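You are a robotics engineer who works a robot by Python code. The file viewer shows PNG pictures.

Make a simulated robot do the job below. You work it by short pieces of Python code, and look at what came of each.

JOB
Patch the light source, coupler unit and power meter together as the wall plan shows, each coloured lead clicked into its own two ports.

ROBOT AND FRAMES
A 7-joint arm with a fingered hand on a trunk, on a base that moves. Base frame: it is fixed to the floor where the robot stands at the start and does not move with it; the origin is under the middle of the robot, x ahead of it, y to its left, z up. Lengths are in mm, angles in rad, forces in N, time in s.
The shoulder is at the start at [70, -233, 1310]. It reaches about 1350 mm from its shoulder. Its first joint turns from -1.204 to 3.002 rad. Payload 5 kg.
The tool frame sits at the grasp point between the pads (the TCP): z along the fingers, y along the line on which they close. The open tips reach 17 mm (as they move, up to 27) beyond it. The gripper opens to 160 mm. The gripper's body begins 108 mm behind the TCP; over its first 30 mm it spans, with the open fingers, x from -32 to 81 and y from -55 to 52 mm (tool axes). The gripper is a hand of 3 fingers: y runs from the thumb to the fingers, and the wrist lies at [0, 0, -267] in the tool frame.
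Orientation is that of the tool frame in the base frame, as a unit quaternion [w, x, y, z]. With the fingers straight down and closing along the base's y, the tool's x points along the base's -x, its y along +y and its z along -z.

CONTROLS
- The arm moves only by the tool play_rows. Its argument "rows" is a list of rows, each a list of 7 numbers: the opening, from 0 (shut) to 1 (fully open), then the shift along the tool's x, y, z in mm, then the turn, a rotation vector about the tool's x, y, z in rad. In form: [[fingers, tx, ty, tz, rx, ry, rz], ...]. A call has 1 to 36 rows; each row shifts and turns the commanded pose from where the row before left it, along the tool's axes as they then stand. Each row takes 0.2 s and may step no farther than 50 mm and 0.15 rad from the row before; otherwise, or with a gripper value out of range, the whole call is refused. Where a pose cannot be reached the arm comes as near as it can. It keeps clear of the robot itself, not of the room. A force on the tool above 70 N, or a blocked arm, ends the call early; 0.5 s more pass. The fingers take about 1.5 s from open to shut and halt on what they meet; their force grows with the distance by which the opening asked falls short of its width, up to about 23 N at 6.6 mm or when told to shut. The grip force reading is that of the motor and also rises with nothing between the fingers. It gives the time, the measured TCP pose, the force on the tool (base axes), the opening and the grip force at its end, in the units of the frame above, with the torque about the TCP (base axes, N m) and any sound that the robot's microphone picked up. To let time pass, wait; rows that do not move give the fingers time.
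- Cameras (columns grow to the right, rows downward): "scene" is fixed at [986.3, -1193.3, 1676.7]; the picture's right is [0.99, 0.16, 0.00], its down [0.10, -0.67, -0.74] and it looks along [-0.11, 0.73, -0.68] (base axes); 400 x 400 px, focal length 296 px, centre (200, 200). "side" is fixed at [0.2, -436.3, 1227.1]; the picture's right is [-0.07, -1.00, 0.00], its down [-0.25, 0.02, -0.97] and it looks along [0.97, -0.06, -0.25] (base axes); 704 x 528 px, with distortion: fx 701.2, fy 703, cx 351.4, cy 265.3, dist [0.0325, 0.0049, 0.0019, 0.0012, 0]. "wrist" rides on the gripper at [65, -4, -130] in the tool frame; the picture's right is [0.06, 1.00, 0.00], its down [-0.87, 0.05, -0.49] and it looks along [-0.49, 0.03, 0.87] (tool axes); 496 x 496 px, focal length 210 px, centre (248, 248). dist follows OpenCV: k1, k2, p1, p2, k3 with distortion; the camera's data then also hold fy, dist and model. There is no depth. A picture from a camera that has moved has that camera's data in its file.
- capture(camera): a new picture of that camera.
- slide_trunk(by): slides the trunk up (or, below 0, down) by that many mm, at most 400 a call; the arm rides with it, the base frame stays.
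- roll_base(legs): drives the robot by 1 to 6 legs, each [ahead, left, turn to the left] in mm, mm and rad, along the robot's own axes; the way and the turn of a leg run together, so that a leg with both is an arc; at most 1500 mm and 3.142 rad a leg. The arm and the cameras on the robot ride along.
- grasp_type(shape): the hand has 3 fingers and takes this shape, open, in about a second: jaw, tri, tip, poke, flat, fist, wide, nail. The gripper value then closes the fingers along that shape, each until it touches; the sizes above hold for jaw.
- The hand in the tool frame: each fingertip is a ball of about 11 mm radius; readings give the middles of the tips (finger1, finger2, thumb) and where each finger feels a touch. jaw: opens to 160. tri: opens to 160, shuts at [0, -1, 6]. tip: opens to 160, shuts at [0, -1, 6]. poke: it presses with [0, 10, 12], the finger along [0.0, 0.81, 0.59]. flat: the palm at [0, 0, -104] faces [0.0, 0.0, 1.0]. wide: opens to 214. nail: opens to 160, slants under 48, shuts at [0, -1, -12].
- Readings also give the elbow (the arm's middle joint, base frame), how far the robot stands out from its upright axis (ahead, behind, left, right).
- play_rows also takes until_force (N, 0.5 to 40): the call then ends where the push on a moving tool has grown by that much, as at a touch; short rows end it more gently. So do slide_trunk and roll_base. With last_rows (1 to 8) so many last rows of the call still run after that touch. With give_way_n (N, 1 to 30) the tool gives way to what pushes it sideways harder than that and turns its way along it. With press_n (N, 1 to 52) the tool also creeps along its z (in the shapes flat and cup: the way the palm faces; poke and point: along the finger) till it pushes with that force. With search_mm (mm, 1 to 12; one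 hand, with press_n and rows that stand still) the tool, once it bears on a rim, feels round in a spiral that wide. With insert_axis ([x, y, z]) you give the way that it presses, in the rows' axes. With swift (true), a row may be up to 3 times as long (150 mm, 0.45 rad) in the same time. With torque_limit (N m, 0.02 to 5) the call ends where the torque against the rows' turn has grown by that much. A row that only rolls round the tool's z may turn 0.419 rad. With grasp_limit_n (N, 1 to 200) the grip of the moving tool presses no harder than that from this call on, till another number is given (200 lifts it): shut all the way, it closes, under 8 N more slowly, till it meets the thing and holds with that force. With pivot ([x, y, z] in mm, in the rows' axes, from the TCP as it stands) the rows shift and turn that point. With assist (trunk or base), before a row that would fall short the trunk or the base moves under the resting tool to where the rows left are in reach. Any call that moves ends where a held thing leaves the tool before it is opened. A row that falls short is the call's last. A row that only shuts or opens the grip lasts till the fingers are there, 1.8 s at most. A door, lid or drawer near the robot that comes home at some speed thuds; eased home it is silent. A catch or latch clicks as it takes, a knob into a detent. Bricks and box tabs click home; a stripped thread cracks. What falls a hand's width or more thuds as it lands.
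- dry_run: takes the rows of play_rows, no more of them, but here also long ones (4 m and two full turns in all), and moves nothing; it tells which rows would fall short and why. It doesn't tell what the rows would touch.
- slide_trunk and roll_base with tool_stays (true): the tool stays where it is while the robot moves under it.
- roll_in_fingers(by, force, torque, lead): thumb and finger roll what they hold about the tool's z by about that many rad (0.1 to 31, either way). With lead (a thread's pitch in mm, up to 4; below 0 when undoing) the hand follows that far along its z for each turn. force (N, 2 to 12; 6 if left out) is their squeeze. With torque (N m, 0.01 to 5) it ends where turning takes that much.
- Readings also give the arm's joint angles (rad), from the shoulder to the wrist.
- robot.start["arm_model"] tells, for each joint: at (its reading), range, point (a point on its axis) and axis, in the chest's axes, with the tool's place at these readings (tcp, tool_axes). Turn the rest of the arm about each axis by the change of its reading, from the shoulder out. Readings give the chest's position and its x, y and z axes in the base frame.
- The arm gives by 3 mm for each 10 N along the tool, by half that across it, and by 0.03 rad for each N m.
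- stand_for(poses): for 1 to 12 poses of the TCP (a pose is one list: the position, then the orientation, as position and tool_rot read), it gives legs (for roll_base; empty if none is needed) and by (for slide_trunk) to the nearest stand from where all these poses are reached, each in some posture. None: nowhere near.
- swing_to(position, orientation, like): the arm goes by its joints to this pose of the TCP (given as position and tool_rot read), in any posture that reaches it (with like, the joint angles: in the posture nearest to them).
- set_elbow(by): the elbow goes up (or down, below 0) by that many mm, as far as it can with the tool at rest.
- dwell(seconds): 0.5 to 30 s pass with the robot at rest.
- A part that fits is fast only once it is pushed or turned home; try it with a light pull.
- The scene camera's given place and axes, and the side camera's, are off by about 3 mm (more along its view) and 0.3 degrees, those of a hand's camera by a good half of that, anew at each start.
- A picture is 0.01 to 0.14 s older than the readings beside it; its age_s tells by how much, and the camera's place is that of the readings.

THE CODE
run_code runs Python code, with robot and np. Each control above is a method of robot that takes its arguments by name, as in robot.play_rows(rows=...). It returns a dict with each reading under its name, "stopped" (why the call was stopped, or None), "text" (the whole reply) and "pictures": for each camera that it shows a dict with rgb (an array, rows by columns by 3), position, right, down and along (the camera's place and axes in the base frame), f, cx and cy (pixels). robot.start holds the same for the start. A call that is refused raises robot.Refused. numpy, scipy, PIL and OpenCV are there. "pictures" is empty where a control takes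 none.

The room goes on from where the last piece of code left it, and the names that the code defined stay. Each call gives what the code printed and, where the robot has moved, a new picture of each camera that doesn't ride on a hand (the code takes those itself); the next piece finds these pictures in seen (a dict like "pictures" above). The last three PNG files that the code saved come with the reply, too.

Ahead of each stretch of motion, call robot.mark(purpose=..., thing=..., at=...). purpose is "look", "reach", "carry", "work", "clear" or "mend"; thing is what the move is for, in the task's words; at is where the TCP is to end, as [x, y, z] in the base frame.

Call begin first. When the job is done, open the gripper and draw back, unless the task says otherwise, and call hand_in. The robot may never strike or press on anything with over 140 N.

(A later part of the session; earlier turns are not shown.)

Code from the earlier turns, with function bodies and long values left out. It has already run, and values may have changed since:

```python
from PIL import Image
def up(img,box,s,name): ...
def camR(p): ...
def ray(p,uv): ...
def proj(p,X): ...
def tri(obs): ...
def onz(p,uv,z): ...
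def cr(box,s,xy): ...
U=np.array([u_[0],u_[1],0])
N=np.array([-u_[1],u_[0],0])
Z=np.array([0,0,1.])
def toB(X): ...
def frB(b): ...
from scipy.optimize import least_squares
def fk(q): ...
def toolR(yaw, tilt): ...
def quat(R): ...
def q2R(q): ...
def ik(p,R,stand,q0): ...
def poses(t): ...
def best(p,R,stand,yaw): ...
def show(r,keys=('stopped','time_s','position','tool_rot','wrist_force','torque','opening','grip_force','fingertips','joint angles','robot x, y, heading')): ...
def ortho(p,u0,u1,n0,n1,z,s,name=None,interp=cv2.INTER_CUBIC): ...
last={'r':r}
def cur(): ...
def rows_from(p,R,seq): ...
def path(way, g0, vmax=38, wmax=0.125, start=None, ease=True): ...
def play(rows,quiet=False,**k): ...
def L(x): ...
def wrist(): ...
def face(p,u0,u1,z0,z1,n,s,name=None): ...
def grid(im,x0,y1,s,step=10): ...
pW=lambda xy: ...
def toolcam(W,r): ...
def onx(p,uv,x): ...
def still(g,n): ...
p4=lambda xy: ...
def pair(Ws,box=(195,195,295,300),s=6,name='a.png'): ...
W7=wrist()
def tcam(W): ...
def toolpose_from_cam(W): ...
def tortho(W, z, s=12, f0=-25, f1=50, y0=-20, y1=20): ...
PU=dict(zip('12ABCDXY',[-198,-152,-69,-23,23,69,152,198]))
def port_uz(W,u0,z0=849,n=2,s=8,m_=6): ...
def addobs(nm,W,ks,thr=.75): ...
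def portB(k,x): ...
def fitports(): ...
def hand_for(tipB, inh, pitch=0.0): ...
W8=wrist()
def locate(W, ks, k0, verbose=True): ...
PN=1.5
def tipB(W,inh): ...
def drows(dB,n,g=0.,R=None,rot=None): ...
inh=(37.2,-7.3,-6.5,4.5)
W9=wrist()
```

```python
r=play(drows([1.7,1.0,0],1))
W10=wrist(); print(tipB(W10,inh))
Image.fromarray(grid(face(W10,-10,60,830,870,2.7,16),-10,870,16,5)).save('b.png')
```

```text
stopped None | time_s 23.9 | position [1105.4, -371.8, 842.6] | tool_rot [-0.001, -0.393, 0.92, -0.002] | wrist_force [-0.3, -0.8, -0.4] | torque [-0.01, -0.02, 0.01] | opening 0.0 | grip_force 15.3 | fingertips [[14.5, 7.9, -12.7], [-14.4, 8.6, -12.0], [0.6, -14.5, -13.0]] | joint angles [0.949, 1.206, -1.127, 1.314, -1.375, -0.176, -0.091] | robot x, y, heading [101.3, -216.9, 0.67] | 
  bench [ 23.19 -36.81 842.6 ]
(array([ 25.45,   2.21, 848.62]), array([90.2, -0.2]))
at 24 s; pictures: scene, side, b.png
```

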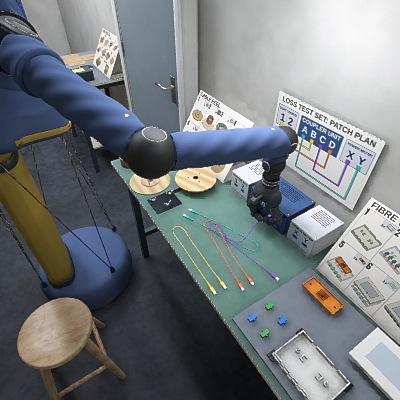

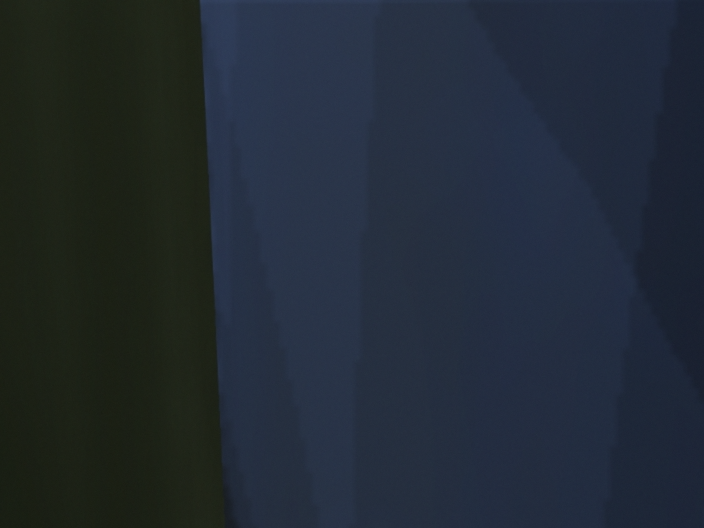

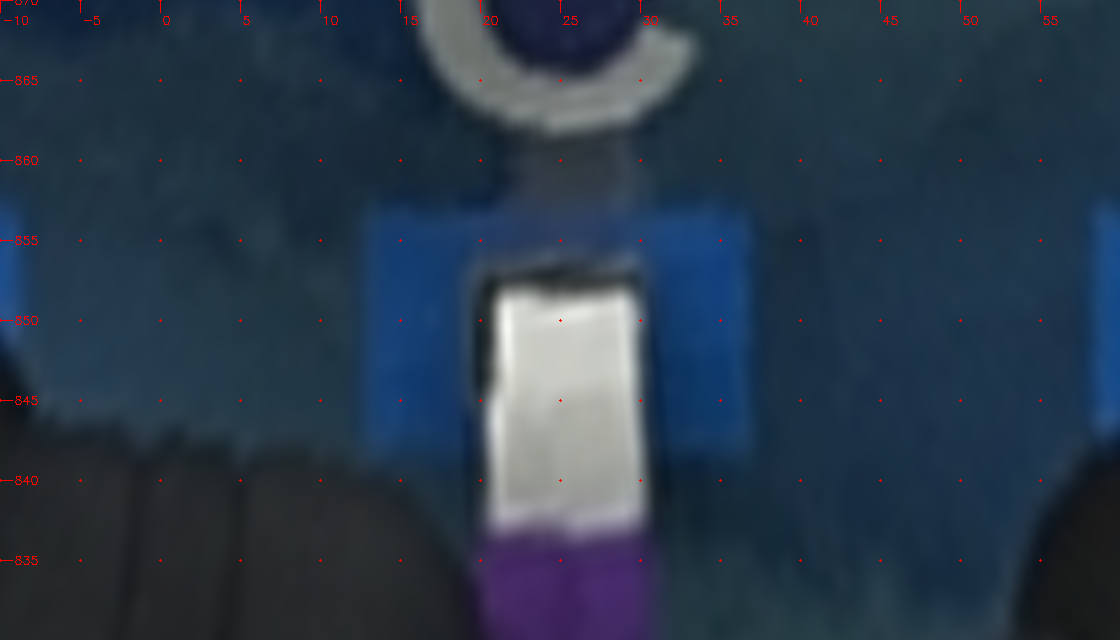

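```python
robot.mark(purpose='work',thing='purple lead, first plug, into port C',at=L(frB([21,-23,842.5])))
r=play(drows([-0.3,13,0],10),until_force=8); print(r['text'])
W11=wrist(); print(tipB(W11,inh))
pair([W10,W11],box=(195,205,295,325),s=7)
```

```text
stopped stopped in row 7: the force on the tool changed by as much as was asked; the commanded pose now lies on the row's line, as far along as the tool got | time_s 25.9 | position [1108.5, -367.0, 842.2] | tool_rot [0.002, -0.391, 0.92, -0.003] | wrist_force [-1.2, -1.1, 1.0] | torque [0.0, -0.07, 0.0] | opening 0.0 | grip_force 15.3 | fingertips [[15.7, 7.1, -10.9], [-14.2, 9.5, -12.8], [0.6, -12.7, -13.5]] | joint angles [0.953, 1.197, -1.126, 1.3, -1.377, -0.182, -0.098] | robot x, y, heading [101.4, -216.9, 0.672] | 
  bench [ 21.64 -31.31 842.2 ]
time_s: 25.9
position: [1108.5, -367.0, 842.2]
tool_rot: [0.002, -0.391, 0.92, -0.003]
wrist_force: [-1.2, -1.1, 1.0]
torque: [0.0, -0.07, 0.0]
opening: 0.0
grip_force: 15.3
shape: nail
fingertips: [[15.7, 7.1, -10.9], [-14.2, 9.5, -12.8], [0.6, -12.7, -13.5]]
touch: [[13.1, 0.5, -2.1], [-14.5, 1.3, -8.1], [-2.7, -4.9, -3.9]]
joint angles: [0.953, 1.197, -1.126, 1.3, -1.377, -0.182, -0.098]
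elbow: [775.0, -629.6, 1294.6]
joints allow a turn about the tool's z of: [3.142, -2.967]
trunk travel left (down, up): [-809.0, 131.0]
robot x, y, heading: [101.4, -216.9, 0.672]
stands out: [741.0, 280.0, 280.0, 835.0]
chest position: [112.3, -219.1, 1416.7]
chest axes: [[0.7831, 0.6219, -0.0033], [-0.6219, 0.7831, 0.0065], [0.0066, -0.003, 1.0]]
stopped in row 7: the force on the tool changed by as much as was asked; the commanded pose now lies on the row's line, as far along as the tool got
(array([ 24.91,   5.84, 848.05]), array([90.29, -0.01]))
at 26 s; pictures: scene, side, a.png
```

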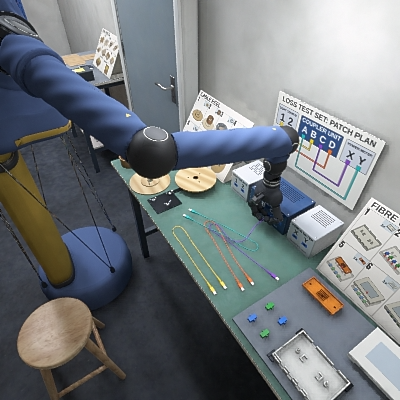

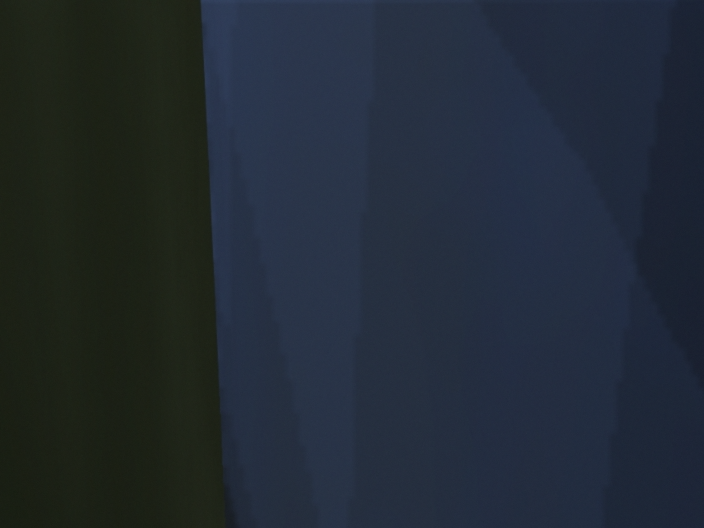

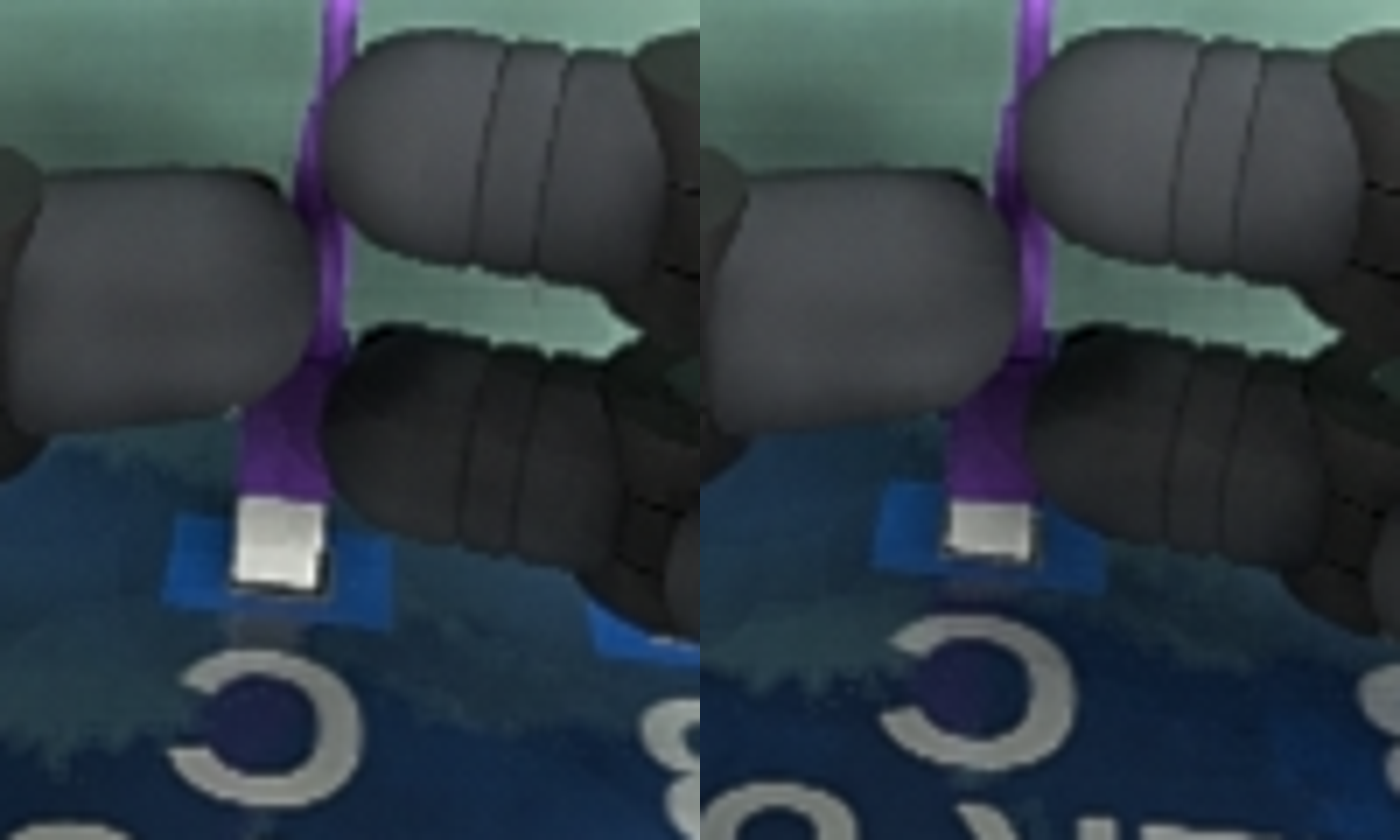

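```python
r=play(drows([0,11,0],9),until_force=16,grasp_limit_n=25); print(r['text'])
W12=wrist(); print(tipB(W12,inh))
pair([W11,W12],box=(195,205,295,325),s=7)
```

```text
stopped stopped in row 9: the force on the tool changed by as much as was asked; the commanded pose now lies on the row's line, as far along as the tool got | time_s 28.1 | position [1109.3, -366.0, 843.0] | tool_rot [0.001, -0.39, 0.921, -0.003] | wrist_force [-1.8, -4.2, 0.7] | torque [0.07, -0.02, -0.06] | opening 0.0 | grip_force 23.3 | fingertips [[15.3, 8.3, -10.1], [-15.2, 10.6, -10.5], [0.6, -12.7, -13.5]] | joint angles [1.011, 1.203, -1.206, 1.302, -1.358, -0.155, -0.084] | robot x, y, heading [101.4, -216.8, 0.672] | 
  bench [ 21.42 -30.05 843.  ]
time_s: 28.1
position: [1109.3, -366.0, 843.0]
tool_rot: [0.001, -0.39, 0.921, -0.003]
wrist_force: [-1.8, -4.2, 0.7]
torque: [0.07, -0.02, -0.06]
opening: 0.0
grip_force: 23.3
shape: nail
fingertips: [[15.3, 8.3, -10.1], [-15.2, 10.6, -10.5], [0.6, -12.7, -13.5]]
touch: [[14.5, 0.1, -1.9], [-12.7, 1.9, -5.7], [-4.0, -5.2, -3.7]]
joint angles: [1.011, 1.203, -1.206, 1.302, -1.358, -0.155, -0.084]
elbow: [780.8, -628.3, 1302.3]
joints allow a turn about the tool's z of: [3.142, -2.967]
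trunk travel left (down, up): [-806.0, 134.0]
robot x, y, heading: [101.4, -216.8, 0.672]
stands out: [744.0, 280.0, 280.0, 835.0]
chest position: [111.3, -219.6, 1415.4]
chest axes: [[0.7828, 0.6222, -0.003], [-0.6222, 0.7828, 0.0066], [0.0064, -0.0033, 1.0]]
stopped in row 9: the force on the tool changed by as much as was asked; the commanded pose now lies on the row's line, as far along as the tool got
(array([ 25.69,   8.85, 847.68]), array([90.18, -0.05]))
at 28 s; pictures: scene, side, a.png
```

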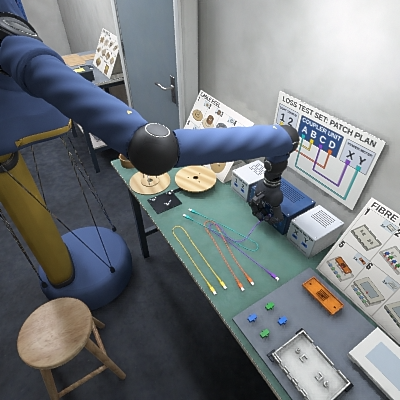

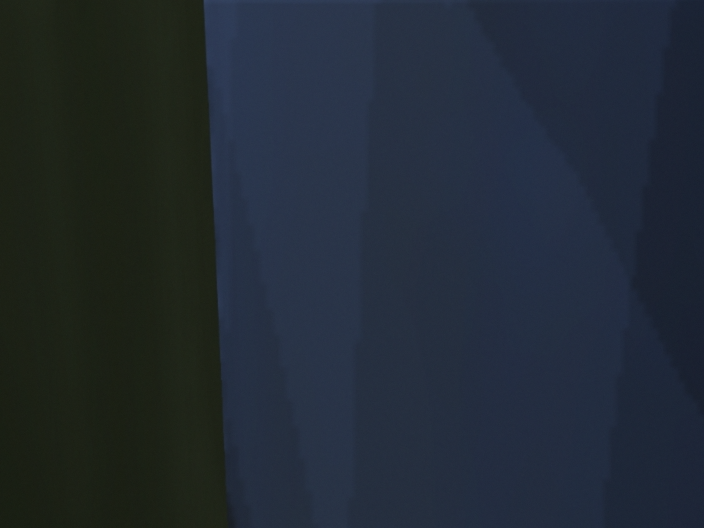

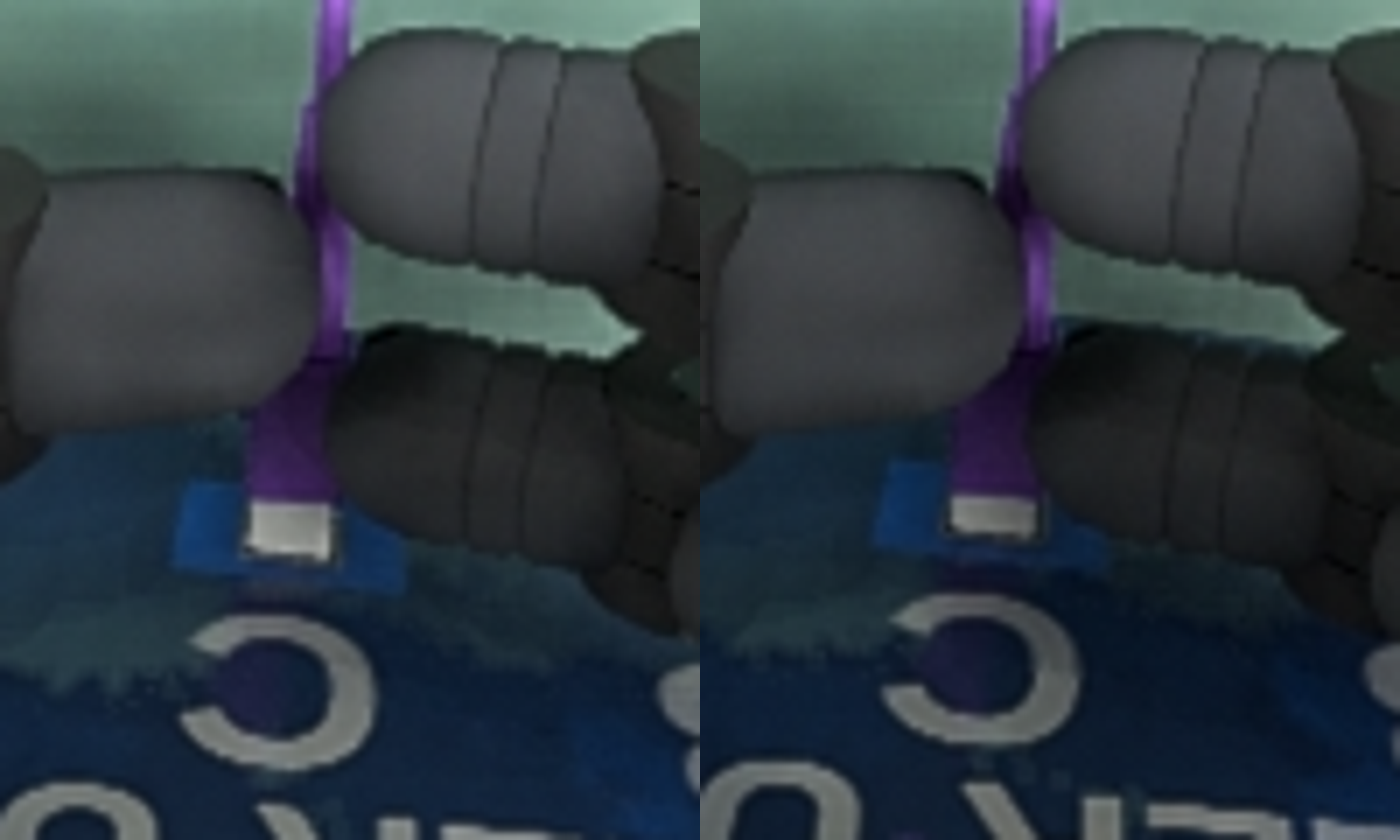

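```python
def FB(r):
    f=np.array(r.get('mean force',r['wrist_force'])); t=np.array(r['torque']); g=np.array(r['wrist_force'])
    print('  F bench mean',np.array([f@U,f@N,f[2]]),'now',np.array([g@U,g@N,g[2]]),'T',np.array([t@U,t@N,t[2]]),'touch',r.get('touch'),'| sound:',r.get('sound'))
def axisN(): return L(cur()[1].T@N)
r=play(still(0,7),press_n=18,insert_axis=axisN()); FB(r); print(r['text'])
W13=wrist(); print(tipB(W13,inh))
pair([W12,W13],box=(195,205,295,325),s=7)
```

```text
stopped None | time_s 29.7 | position [1111.2, -366.3, 843.1] | tool_rot [-0.001, -0.391, 0.92, -0.004] | wrist_force [-12.1, -11.0, 3.0] | torque [0.05, -0.09, 0.0] | opening 0.0 | grip_force 23.1 | fingertips [[14.4, 6.8, -11.3], [-15.2, 10.6, -10.5], [0.6, -12.7, -13.5]] | joint angles [1.014, 1.194, -1.208, 1.29, -1.363, -0.157, -0.087] | robot x, y, heading [101.3, -216.9, 0.67] | 
  bench [ 22.91 -28.83 843.1 ]
  F bench mean [  0.44 -14.79   1.75] now [  0.25 -16.35   3.  ] T [ 0.1  -0.02  0.  ] touch [[13.2, -0.1, -2.4], [-12.9, 2.2, -5.7], [-3.7, -4.5, -4.2]] | sound: None
time_s: 29.7
position: [1111.2, -366.3, 843.1]
tool_rot: [-0.001, -0.391, 0.92, -0.004]
wrist_force: [-12.1, -11.0, 3.0]
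mean force: [-10.8, -10.11, 1.75]
torque: [0.05, -0.09, 0.0]
opening: 0.0
grip_force: 23.1
shape: nail
fingertips: [[14.4, 6.8, -11.3], [-15.2, 10.6, -10.5], [0.6, -12.7, -13.5]]
touch: [[13.2, -0.1, -2.4], [-12.9, 2.2, -5.7], [-3.7, -4.5, -4.2]]
joint angles: [1.014, 1.194, -1.208, 1.29, -1.363, -0.157, -0.087]
elbow: [784.8, -624.9, 1300.3]
joints allow a turn about the tool's z of: [3.142, -2.967]
trunk travel left (down, up): [-806.0, 134.0]
robot x, y, heading: [101.3, -216.9, 0.67]
stands out: [746.0, 280.0, 280.0, 833.0]
chest position: [109.1, -219.1, 1414.7]
chest axes: [[0.7833, 0.6217, -0.0019], [-0.6217, 0.7833, 0.0063], [0.0054, -0.0038, 1.0]]
(array([ 25.5 ,   9.55, 846.96]), array([90.19, -0.17]))
at 30 s; pictures: scene, side, a.png
```

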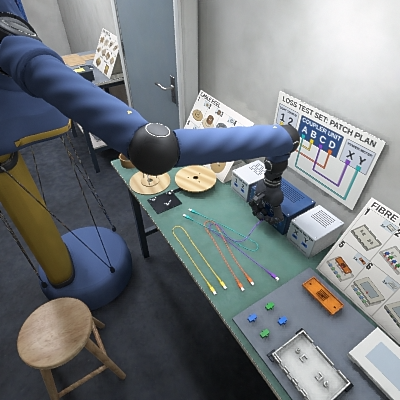

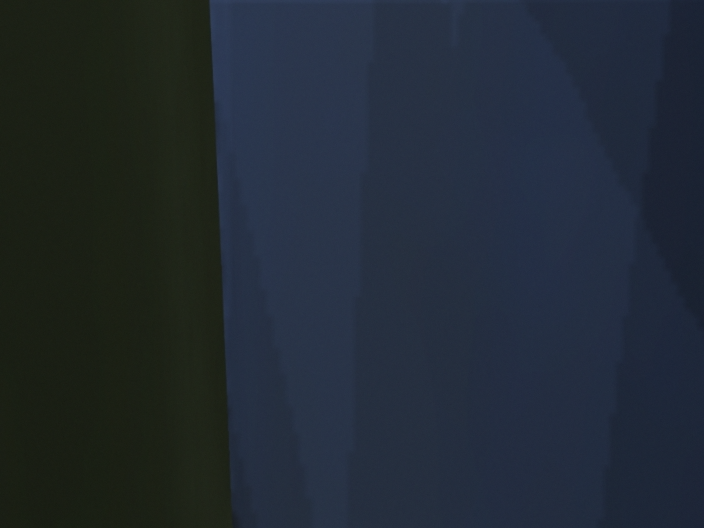

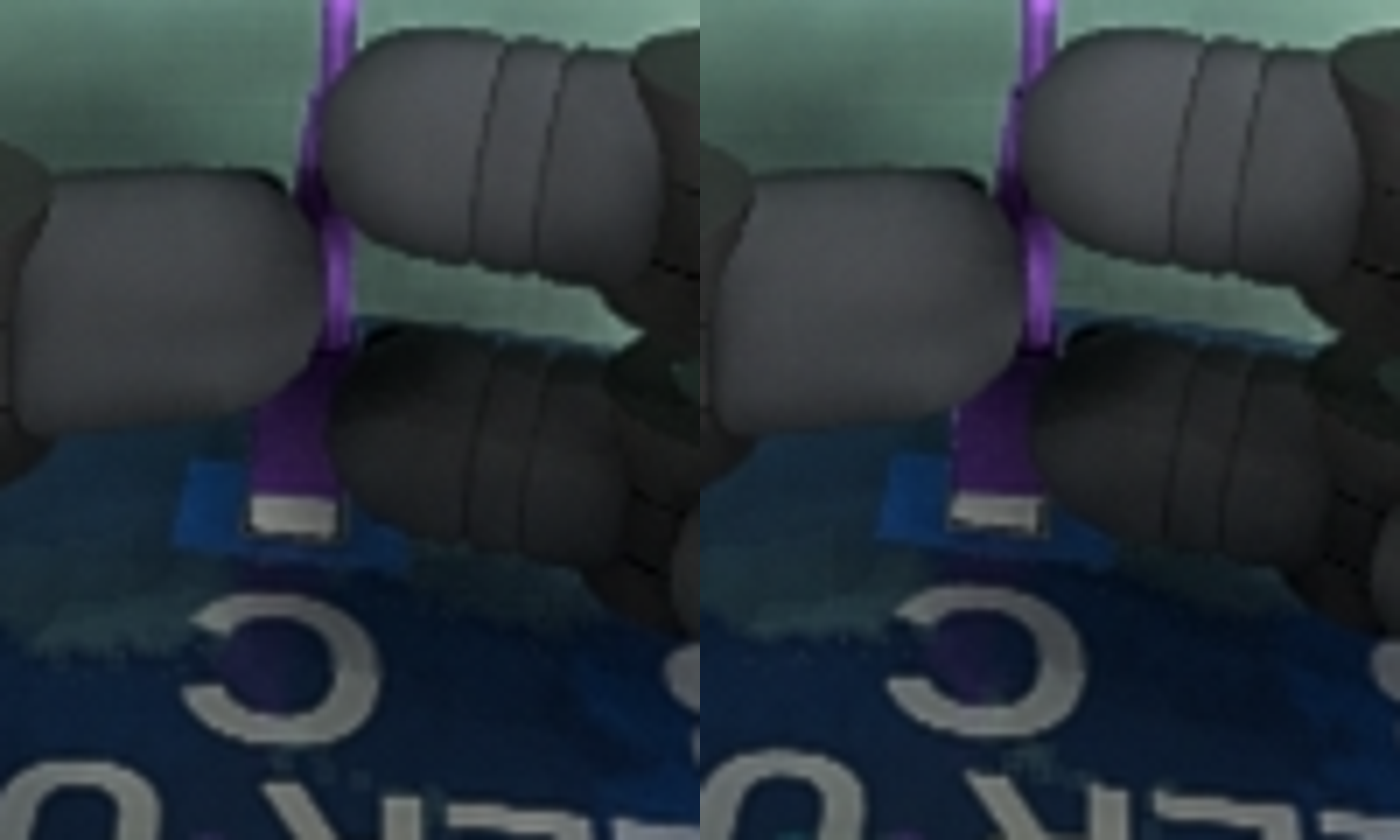

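```python
r=play(drows([0,0,0.9],1)+still(0,7),press_n=26,insert_axis=axisN()); FB(r); print(r['text'])
W14=wrist(); print(tipB(W14,inh))
pair([W13,W14],box=(195,205,295,325),s=7)
```

```text
stopped None | time_s 31.5 | position [1115.9, -360.3, 842.7] | tool_rot [-0.001, -0.391, 0.92, -0.004] | wrist_force [-18.1, -15.1, 5.4] | torque [0.12, -0.1, -0.05] | opening 0.0 | grip_force 23.1 | fingertips [[15.3, 8.3, -11.1], [-15.2, 10.6, -10.5], [0.6, -12.7, -13.5]] | joint angles [1.023, 1.18, -1.208, 1.269, -1.372, -0.161, -0.094] | robot x, y, heading [101.3, -217.0, 0.67] | 
  bench [ 21.51 -21.33 842.7 ]
  F bench mean [ -0.3  -20.59   3.31] now [ -0.65 -23.56   5.4 ] T [ 0.15  0.02 -0.05] touch [[14.7, 1.1, -2.0], [-12.8, 3.3, -6.3], [-4.2, -5.3, -3.8]] | sound: None
time_s: 31.5
position: [1115.9, -360.3, 842.7]
tool_rot: [-0.001, -0.391, 0.92, -0.004]
wrist_force: [-18.1, -15.1, 5.4]
mean force: [-15.64, -13.39, 3.31]
torque: [0.12, -0.1, -0.05]
opening: 0.0
grip_force: 23.1
shape: nail
fingertips: [[15.3, 8.3, -11.1], [-15.2, 10.6, -10.5], [0.6, -12.7, -13.5]]
touch: [[14.7, 1.1, -2.0], [-12.8, 3.3, -6.3], [-4.2, -5.3, -3.8]]
joint angles: [1.023, 1.18, -1.208, 1.269, -1.372, -0.161, -0.094]
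elbow: [786.9, -617.2, 1298.9]
joints allow a turn about the tool's z of: [3.142, -2.967]
trunk travel left (down, up): [-806.0, 134.0]
robot x, y, heading: [101.3, -217.0, 0.67]
stands out: [752.0, 280.0, 280.0, 830.0]
chest position: [110.3, -220.9, 1414.7]
chest axes: [[0.7834, 0.6216, -0.0012], [-0.6216, 0.7833, 0.0061], [0.0048, -0.004, 1.0]]
heard: snap
(array([ 25.53,  16.24, 848.39]), array([90.08, -0.32]))
at 32 s; pictures: scene, side, a.png
```

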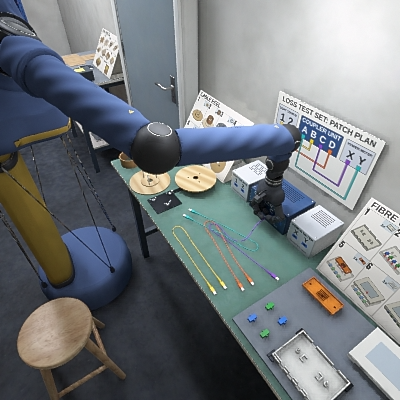

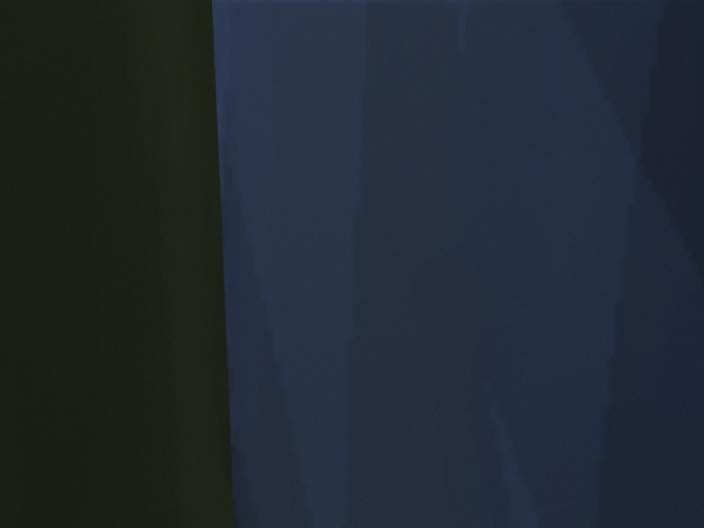

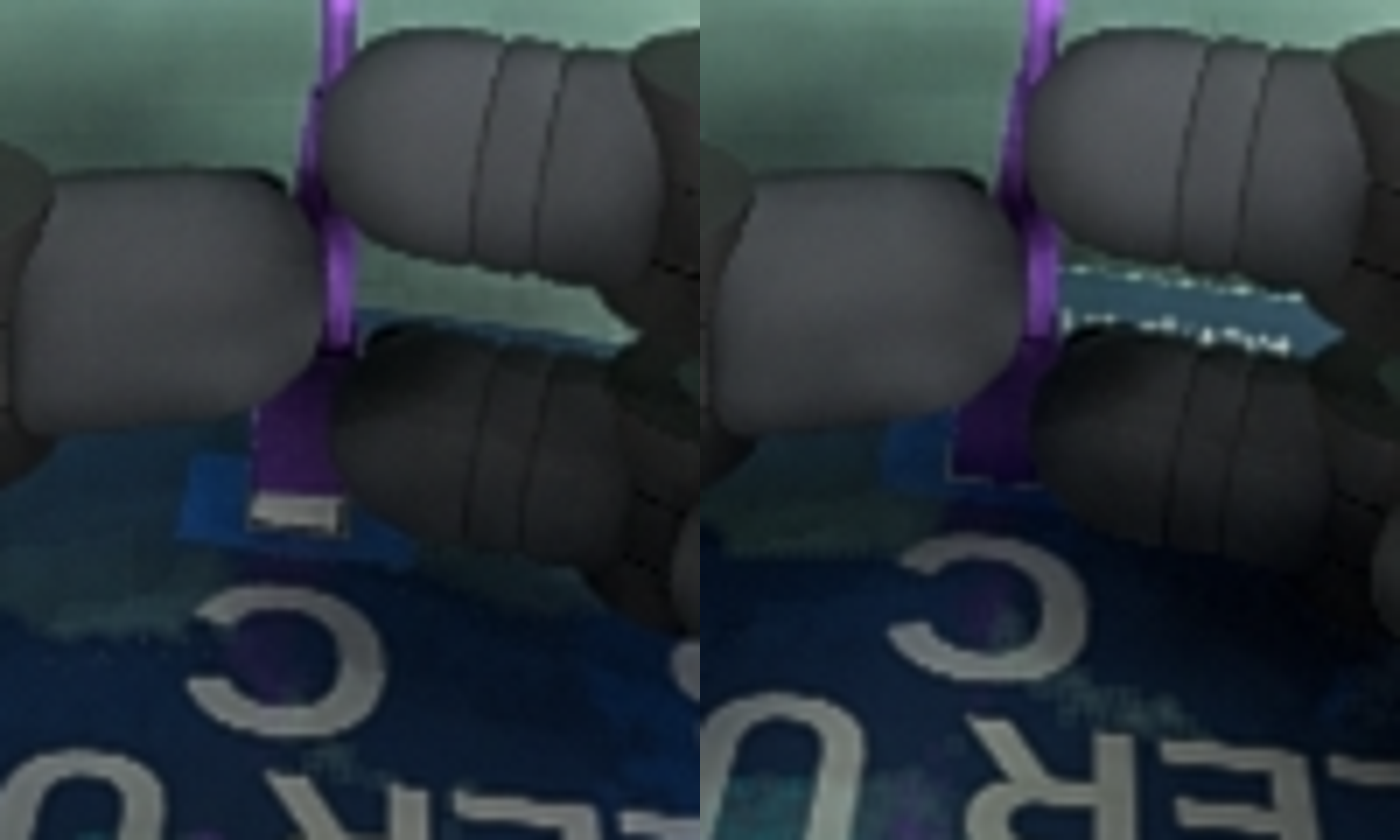

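```python
def FB(r):
    f=np.array(r.get('mean force',r['wrist_force'])); t=np.array(r['torque']); g=np.array(r['wrist_force'])
    print('  F bench mean',np.array([f@U,f@N,f[2]]),'now',np.array([g@U,g@N,g[2]]),'T',np.array([t@U,t@N,t[2]]),'touch',r.get('touch'),'| heard:',r.get('heard'))
r=play(drows([0,-11.5,0],4)+still(0,3)); FB(r)
W15=wrist(); pair([W14,W15],box=(195,205,295,325),s=7)
```

```text
stopped None | time_s 33.0 | position [1115.5, -359.8, 844.5] | tool_rot [0.001, -0.39, 0.921, -0.004] | wrist_force [6.3, 4.4, 0.9] | torque [-0.06, 0.05, -0.05] | opening 0.0 | grip_force 23.2 | fingertips [[15.3, 8.3, -11.1], [-15.2, 10.6, -10.5], [0.6, -12.7, -13.5]] | joint angles [1.016, 1.194, -1.203, 1.29, -1.365, -0.159, -0.087] | robot x, y, heading [101.4, -216.8, 0.672] | 
  bench [ 20.87 -21.3  844.5 ]
  F bench mean [0.61 6.26 1.11] now [0.87 7.64 0.9 ] T [-0.08 -0.01 -0.05] touch [[14.2, -0.4, -3.3], [-12.6, 2.7, -5.8], [-4.1, -4.7, -3.0]] | heard: None
at 33 s; pictures: scene, side, a.png
```

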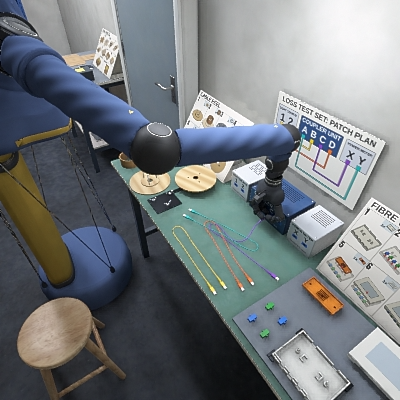

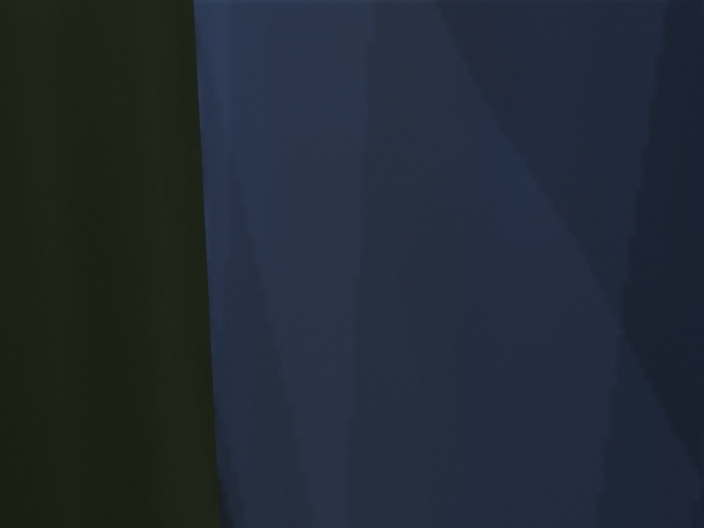

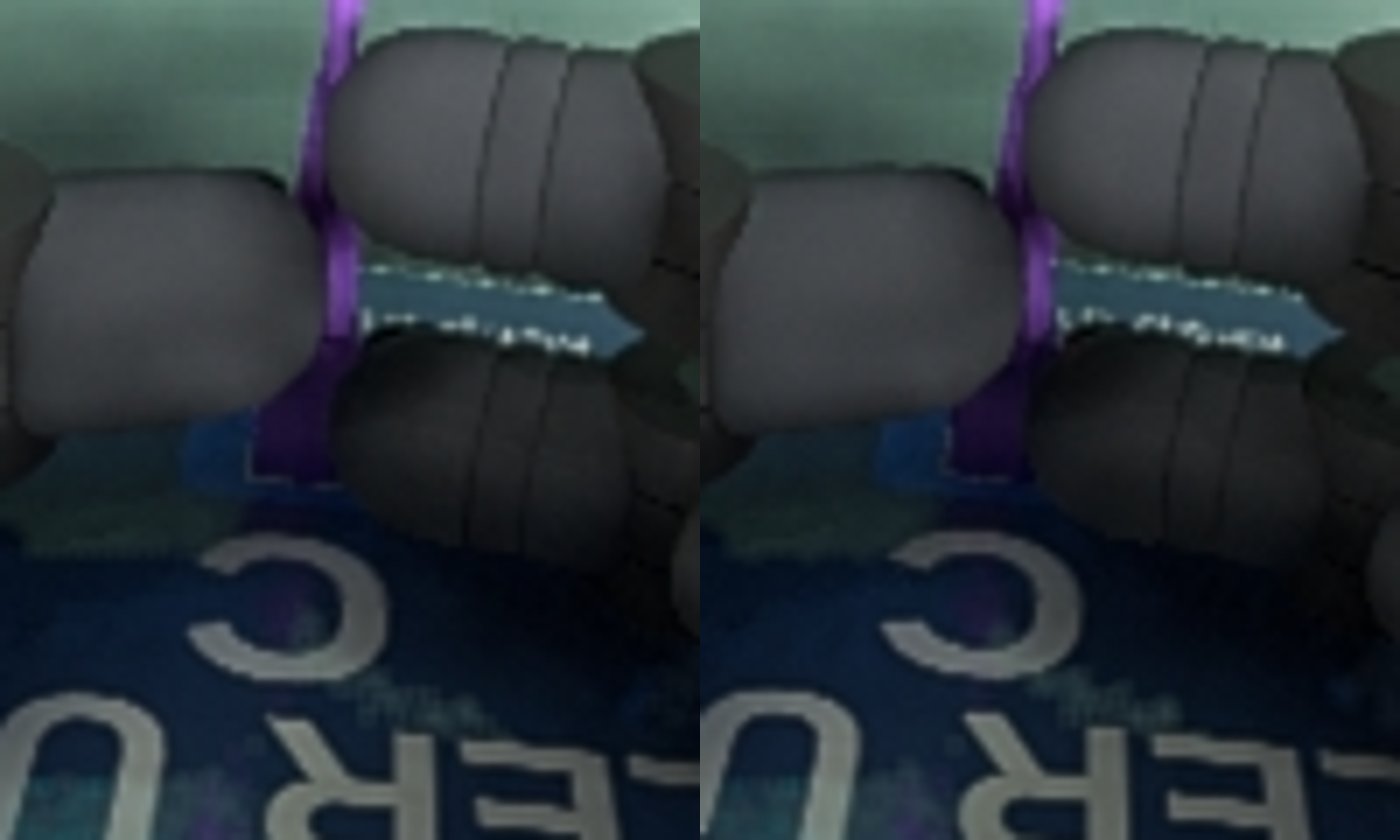

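```python
robot.mark(purpose='clear',thing='purple lead, first plug',at=L(frB([21,-32,872])))
r=play([[0.125,0,0,0,0,0,0]]+drows([0,-2,8],1,0.125)+drows([0,-7,20],1,0.125)); FB(r)
W16=wrist(); up(W16['rgb'],(0,0,496,496),2,'b.png')
robot.mark(purpose='reach',thing='purple lead, second plug',at=L(frB([198,-153,801])))
rows=path([(frB([110,-115,885]),toolR(55,0),0.13),(frB([197.7,-153.4,842]),toolR(14.5,0),0.13)],0.125)
print(robot.dry_run(rows=rows)['text'])
r=play(rows)
W17=wrist(); up(W17['rgb'],(0,0,496,496),2,'a.png')
Image.fromarray(grid(ortho(W17,160,260,-190,-120,811,10),160,-120,10)).save('c.png')
```

```text
stopped None | time_s 36.5 | position [1104.5, -370.2, 870.9] | tool_rot [0.0, -0.392, 0.92, -0.003] | wrist_force [0.8, 0.1, 0.1] | torque [-0.01, 0.02, 0.01] | opening 20.5 | grip_force 0.1 | fingertips [[14.8, 21.6, -11.0], [-15.1, 21.1, -11.3], [0.1, -21.7, -13.2]] | joint angles [1.044, 1.229, -1.213, 1.344, -1.391, -0.145, -0.063] | robot x, y, heading [101.3, -216.9, 0.67] | 
  bench [ 21.4  -36.43 870.9 ]
  F bench mean [0.45 0.67 0.1 ] now [0.45 0.67 0.1 ] T [-0.02  0.01  0.01] touch None | heard: None
every row is in reach
fingertips at the last pose, as now bent (base frame): [[1133.0, -554.0, 852.0], [1158.0, -571.0, 853.0], [1122.0, -598.0, 854.0]]
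stopped None | time_s 39.6 | position [1134.5, -579.0, 841.5] | tool_rot [-0.003, 0.292, 0.956, 0.0] | wrist_force [0.1, 1.1, -0.3] | torque [-0.01, 0.0, 0.01] | opening 20.5 | grip_force 0.0 | fingertips [[14.8, 21.6, -11.0], [-15.1, 21.1, -11.3], [0.1, -21.7, -13.2]] | joint angles [0.859, 1.354, -1.114, 1.11, -1.29, -0.021, 0.983] | robot x, y, heading [101.3, -216.9, 0.67] | 
  bench [ 197.83 -152.05  841.5 ]
at 40 s; pictures: scene, side, b.png, a.png, c.png
```

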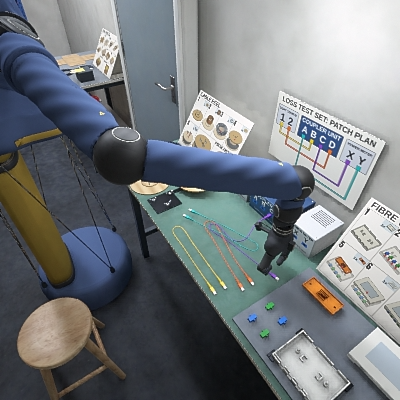

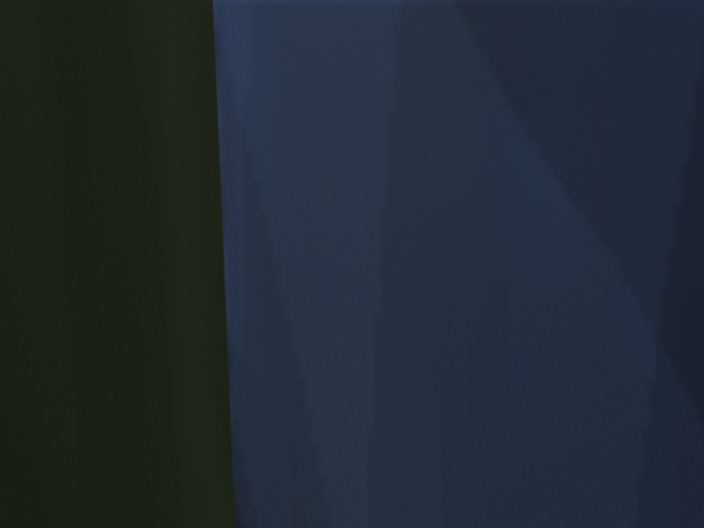

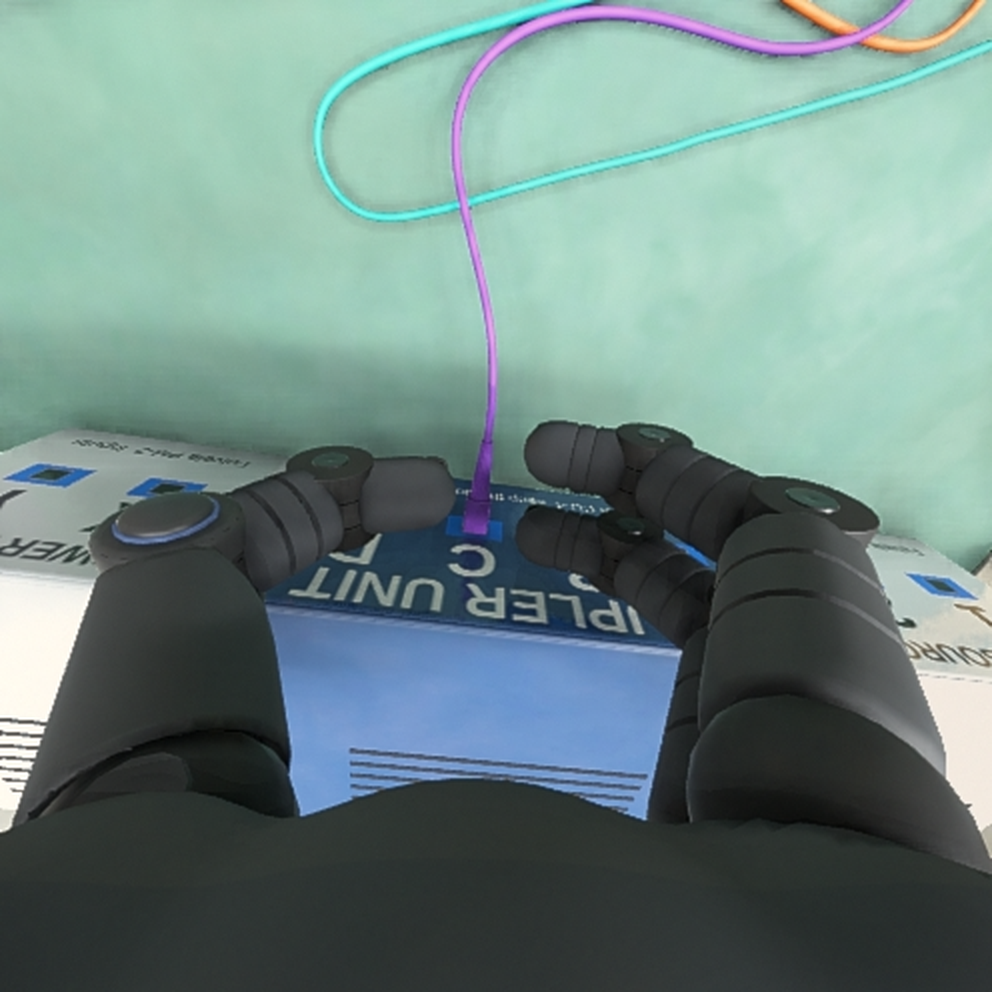

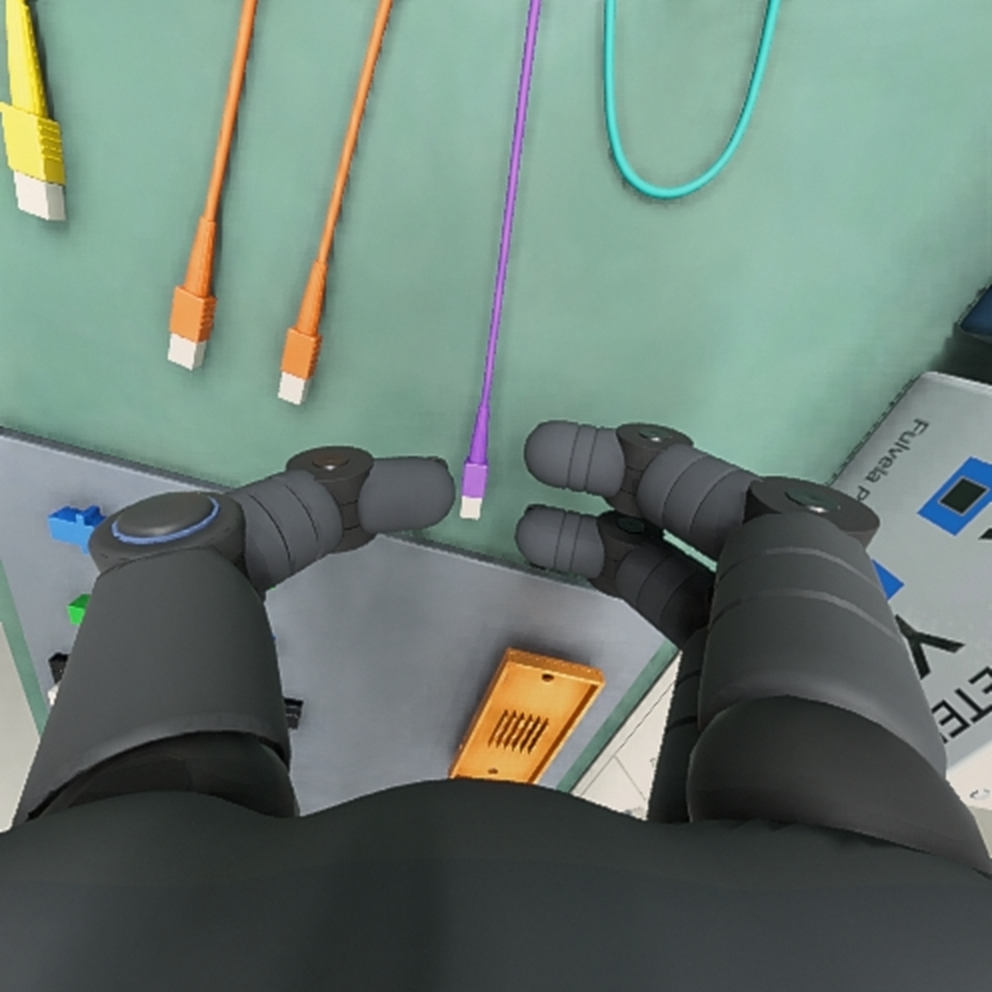

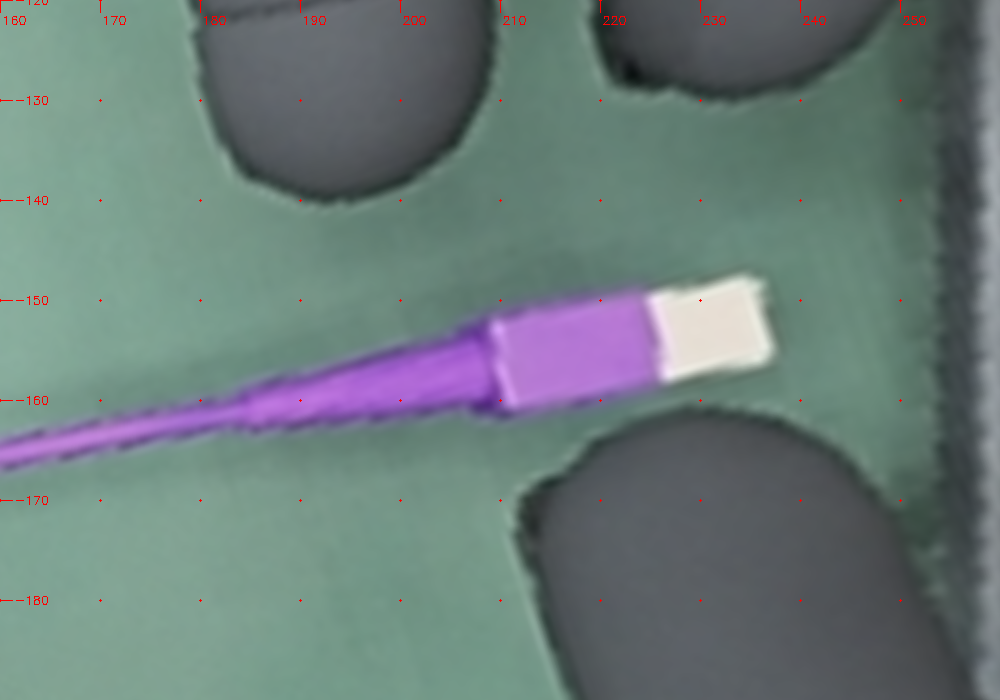

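```python
def descend(W,fu,fn,yaw,s_=26.2,y_=3.3,dlt=5.,zt=802.6,g=0.125):
    p,R=toolpose_from_cam(W); pr,_=cur()
    d=np.array([np.cos(np.radians(yaw)),np.sin(np.radians(yaw))]); l=np.array([-d[1],d[0]])
    t=np.array([fu,fn])-s_*d+y_*l
    p0=p.copy(); p0[2]=(p[2]+pr[2])/2
    print('descend by',np.r_[t,zt]-toB(p0))
    R1=toolR(yaw+dlt,0); tgt=frB([t[0],t[1],zt])
    rows=path([(tgt+Z*min(14,(p0[2]-zt)*.4),R1,g),(tgt,R1,g)],last['g'],vmax=14,start=(p0,R))
    r=play(rows,quiet=True); FB(r)
    r=play(still(g,4),press_n=3); FB(r)
    return r
def grab():
    r=play(still(0,3),press_n=3,grasp_limit_n=5); FB(r)
    return r
def lift(n=4,f=18):
    r=play(still(0,1)+[[0,0,0,-8,0,0,0]]*n,grasp_limit_n=f); FB(r); return r
r=descend(W17,225.6,-153.6,10.1)
Wa=wrist(); Image.fromarray(tortho(Wa,-10.5,14)).save('a.png'); print(toB(toolpose_from_cam(Wa)[0]))
```

```text
descend by [  1.62  -2.44 -39.4 ]
  F bench mean [1.35 0.01 0.3 ] now [1.35 0.01 0.3 ] T [ 0.01 -0.01  0.02] touch None | heard: None
stopped None | time_s 41.8 | position [1134.4, -584.0, 798.9] | tool_rot [0.003, 0.288, 0.958, 0.004] | wrist_force [0.9, -0.2, 0.5] | torque [0.06, 0.01, 0.01] | opening 20.6 | grip_force 0.1 | fingertips [[14.8, 21.6, -11.0], [-15.1, 21.1, -11.3], [0.1, -21.7, -13.2]] | joint angles [0.848, 1.335, -1.187, 1.08, -1.199, 0.007, 0.97] | robot x, y, heading [101.3, -216.9, 0.67] | 
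  bench [ 201.52 -155.43  798.9 ]
  F bench mean [-0.08 -0.12  0.01] now [0.75 0.54 0.5 ] T [0.03 0.05 0.01] touch [[17.7, 15.8, -1.8], None, None] | heard: None
[ 201.15 -155.23  798.86]
at 42 s; pictures: scene, side, a.png
```

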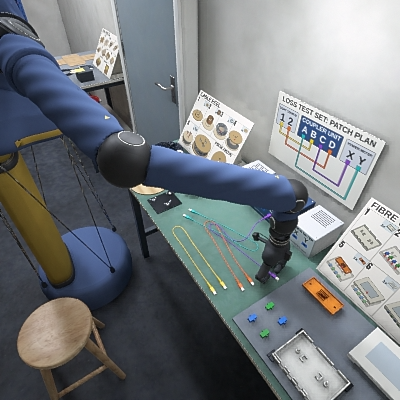

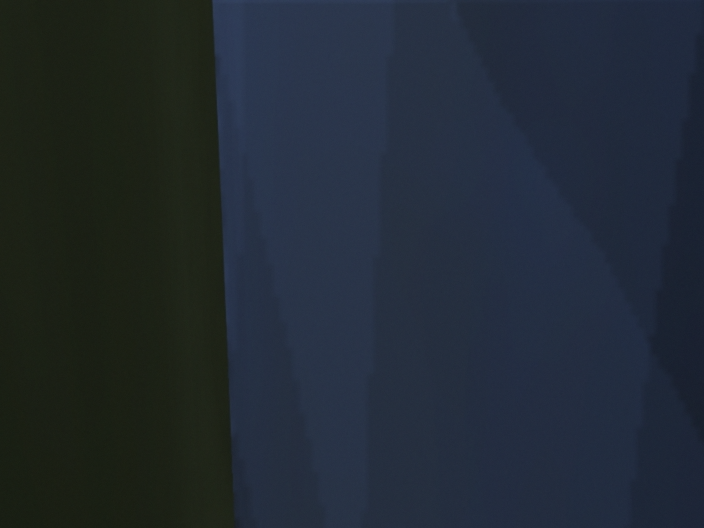

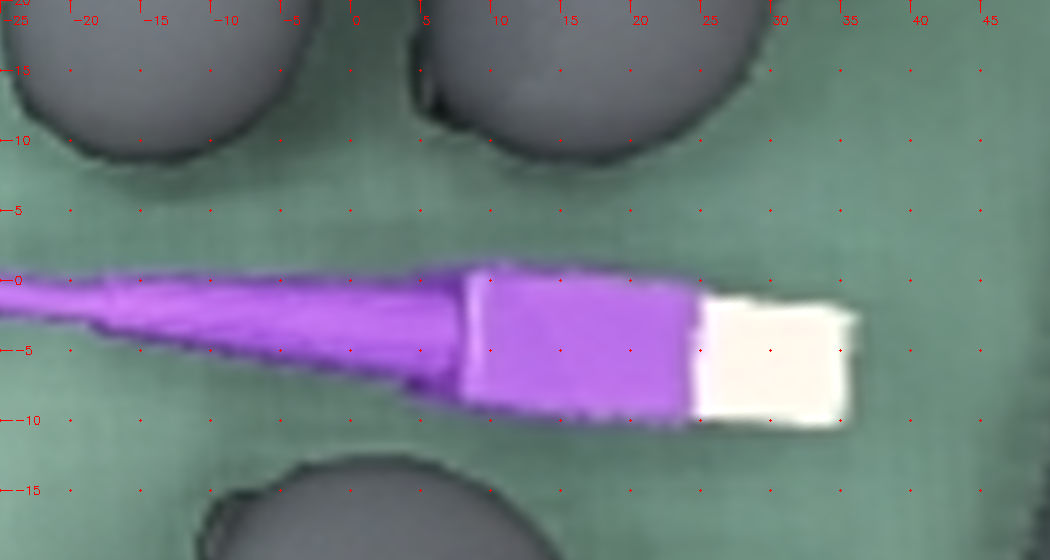

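```python
r=play([[0.125,1.6,0,0,0,0,0]]+still(0.125,1)+still(0,3),press_n=3,grasp_limit_n=5); FB(r)
Wb=wrist()
robot.mark(purpose='carry',thing='purple lead, second plug, to port X',at=L(frB([149,-38,842])))
r=lift(3,23)
Wc=wrist(); Image.fromarray(np.vstack([tortho(Wb,-11,14),tortho(Wc,-11,14)])).save('a.png')
```

```text
stopped None | time_s 43.3 | position [1132.9, -581.6, 798.1] | tool_rot [0.004, 0.289, 0.957, 0.003] | wrist_force [0.3, 0.2, 4.4] | torque [-0.04, -0.01, 0.01] | opening 1.3 | grip_force 3.1 | fingertips [[14.8, 9.6, -12.2], [-14.8, 9.8, -10.8], [-0.3, -14.4, -12.7]] | joint angles [0.846, 1.337, -1.187, 1.086, -1.197, 0.007, 0.974] | robot x, y, heading [101.3, -216.9, 0.67] | 
  bench [ 198.73 -154.97  798.1 ]
  F bench mean [0.44 0.76 2.95] now [0.05 0.36 4.4 ] T [-0.02 -0.04  0.01] touch [[13.9, 4.3, -4.1], [-14.2, 5.5, -5.5], [-2.3, -7.8, -4.8]] | heard: None
stopped None | time_s 44.8 | position [1132.2, -581.8, 821.3] | tool_rot [0.003, 0.288, 0.958, 0.003] | wrist_force [0.9, -0.2, 1.0] | torque [0.01, -0.01, -0.02] | opening 0.2 | grip_force 12.5 | fingertips [[15.0, 7.9, -12.1], [-14.7, 9.2, -11.3], [-0.1, -12.7, -13.5]] | joint angles [0.864, 1.358, -1.173, 1.117, -1.23, -0.002, 0.984] | robot x, y, heading [101.3, -216.9, 0.67] | 
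  bench [ 198.41 -155.62  821.3 ]
  F bench mean [0.75 0.54 1.  ] now [0.75 0.54 1.  ] T [ 0.01  0.   -0.02] touch [[14.5, 1.4, -2.3], [-13.4, 1.6, -4.4], [-4.1, -4.8, -5.6]] | heard: None
at 45 s; pictures: scene, side, a.png
```

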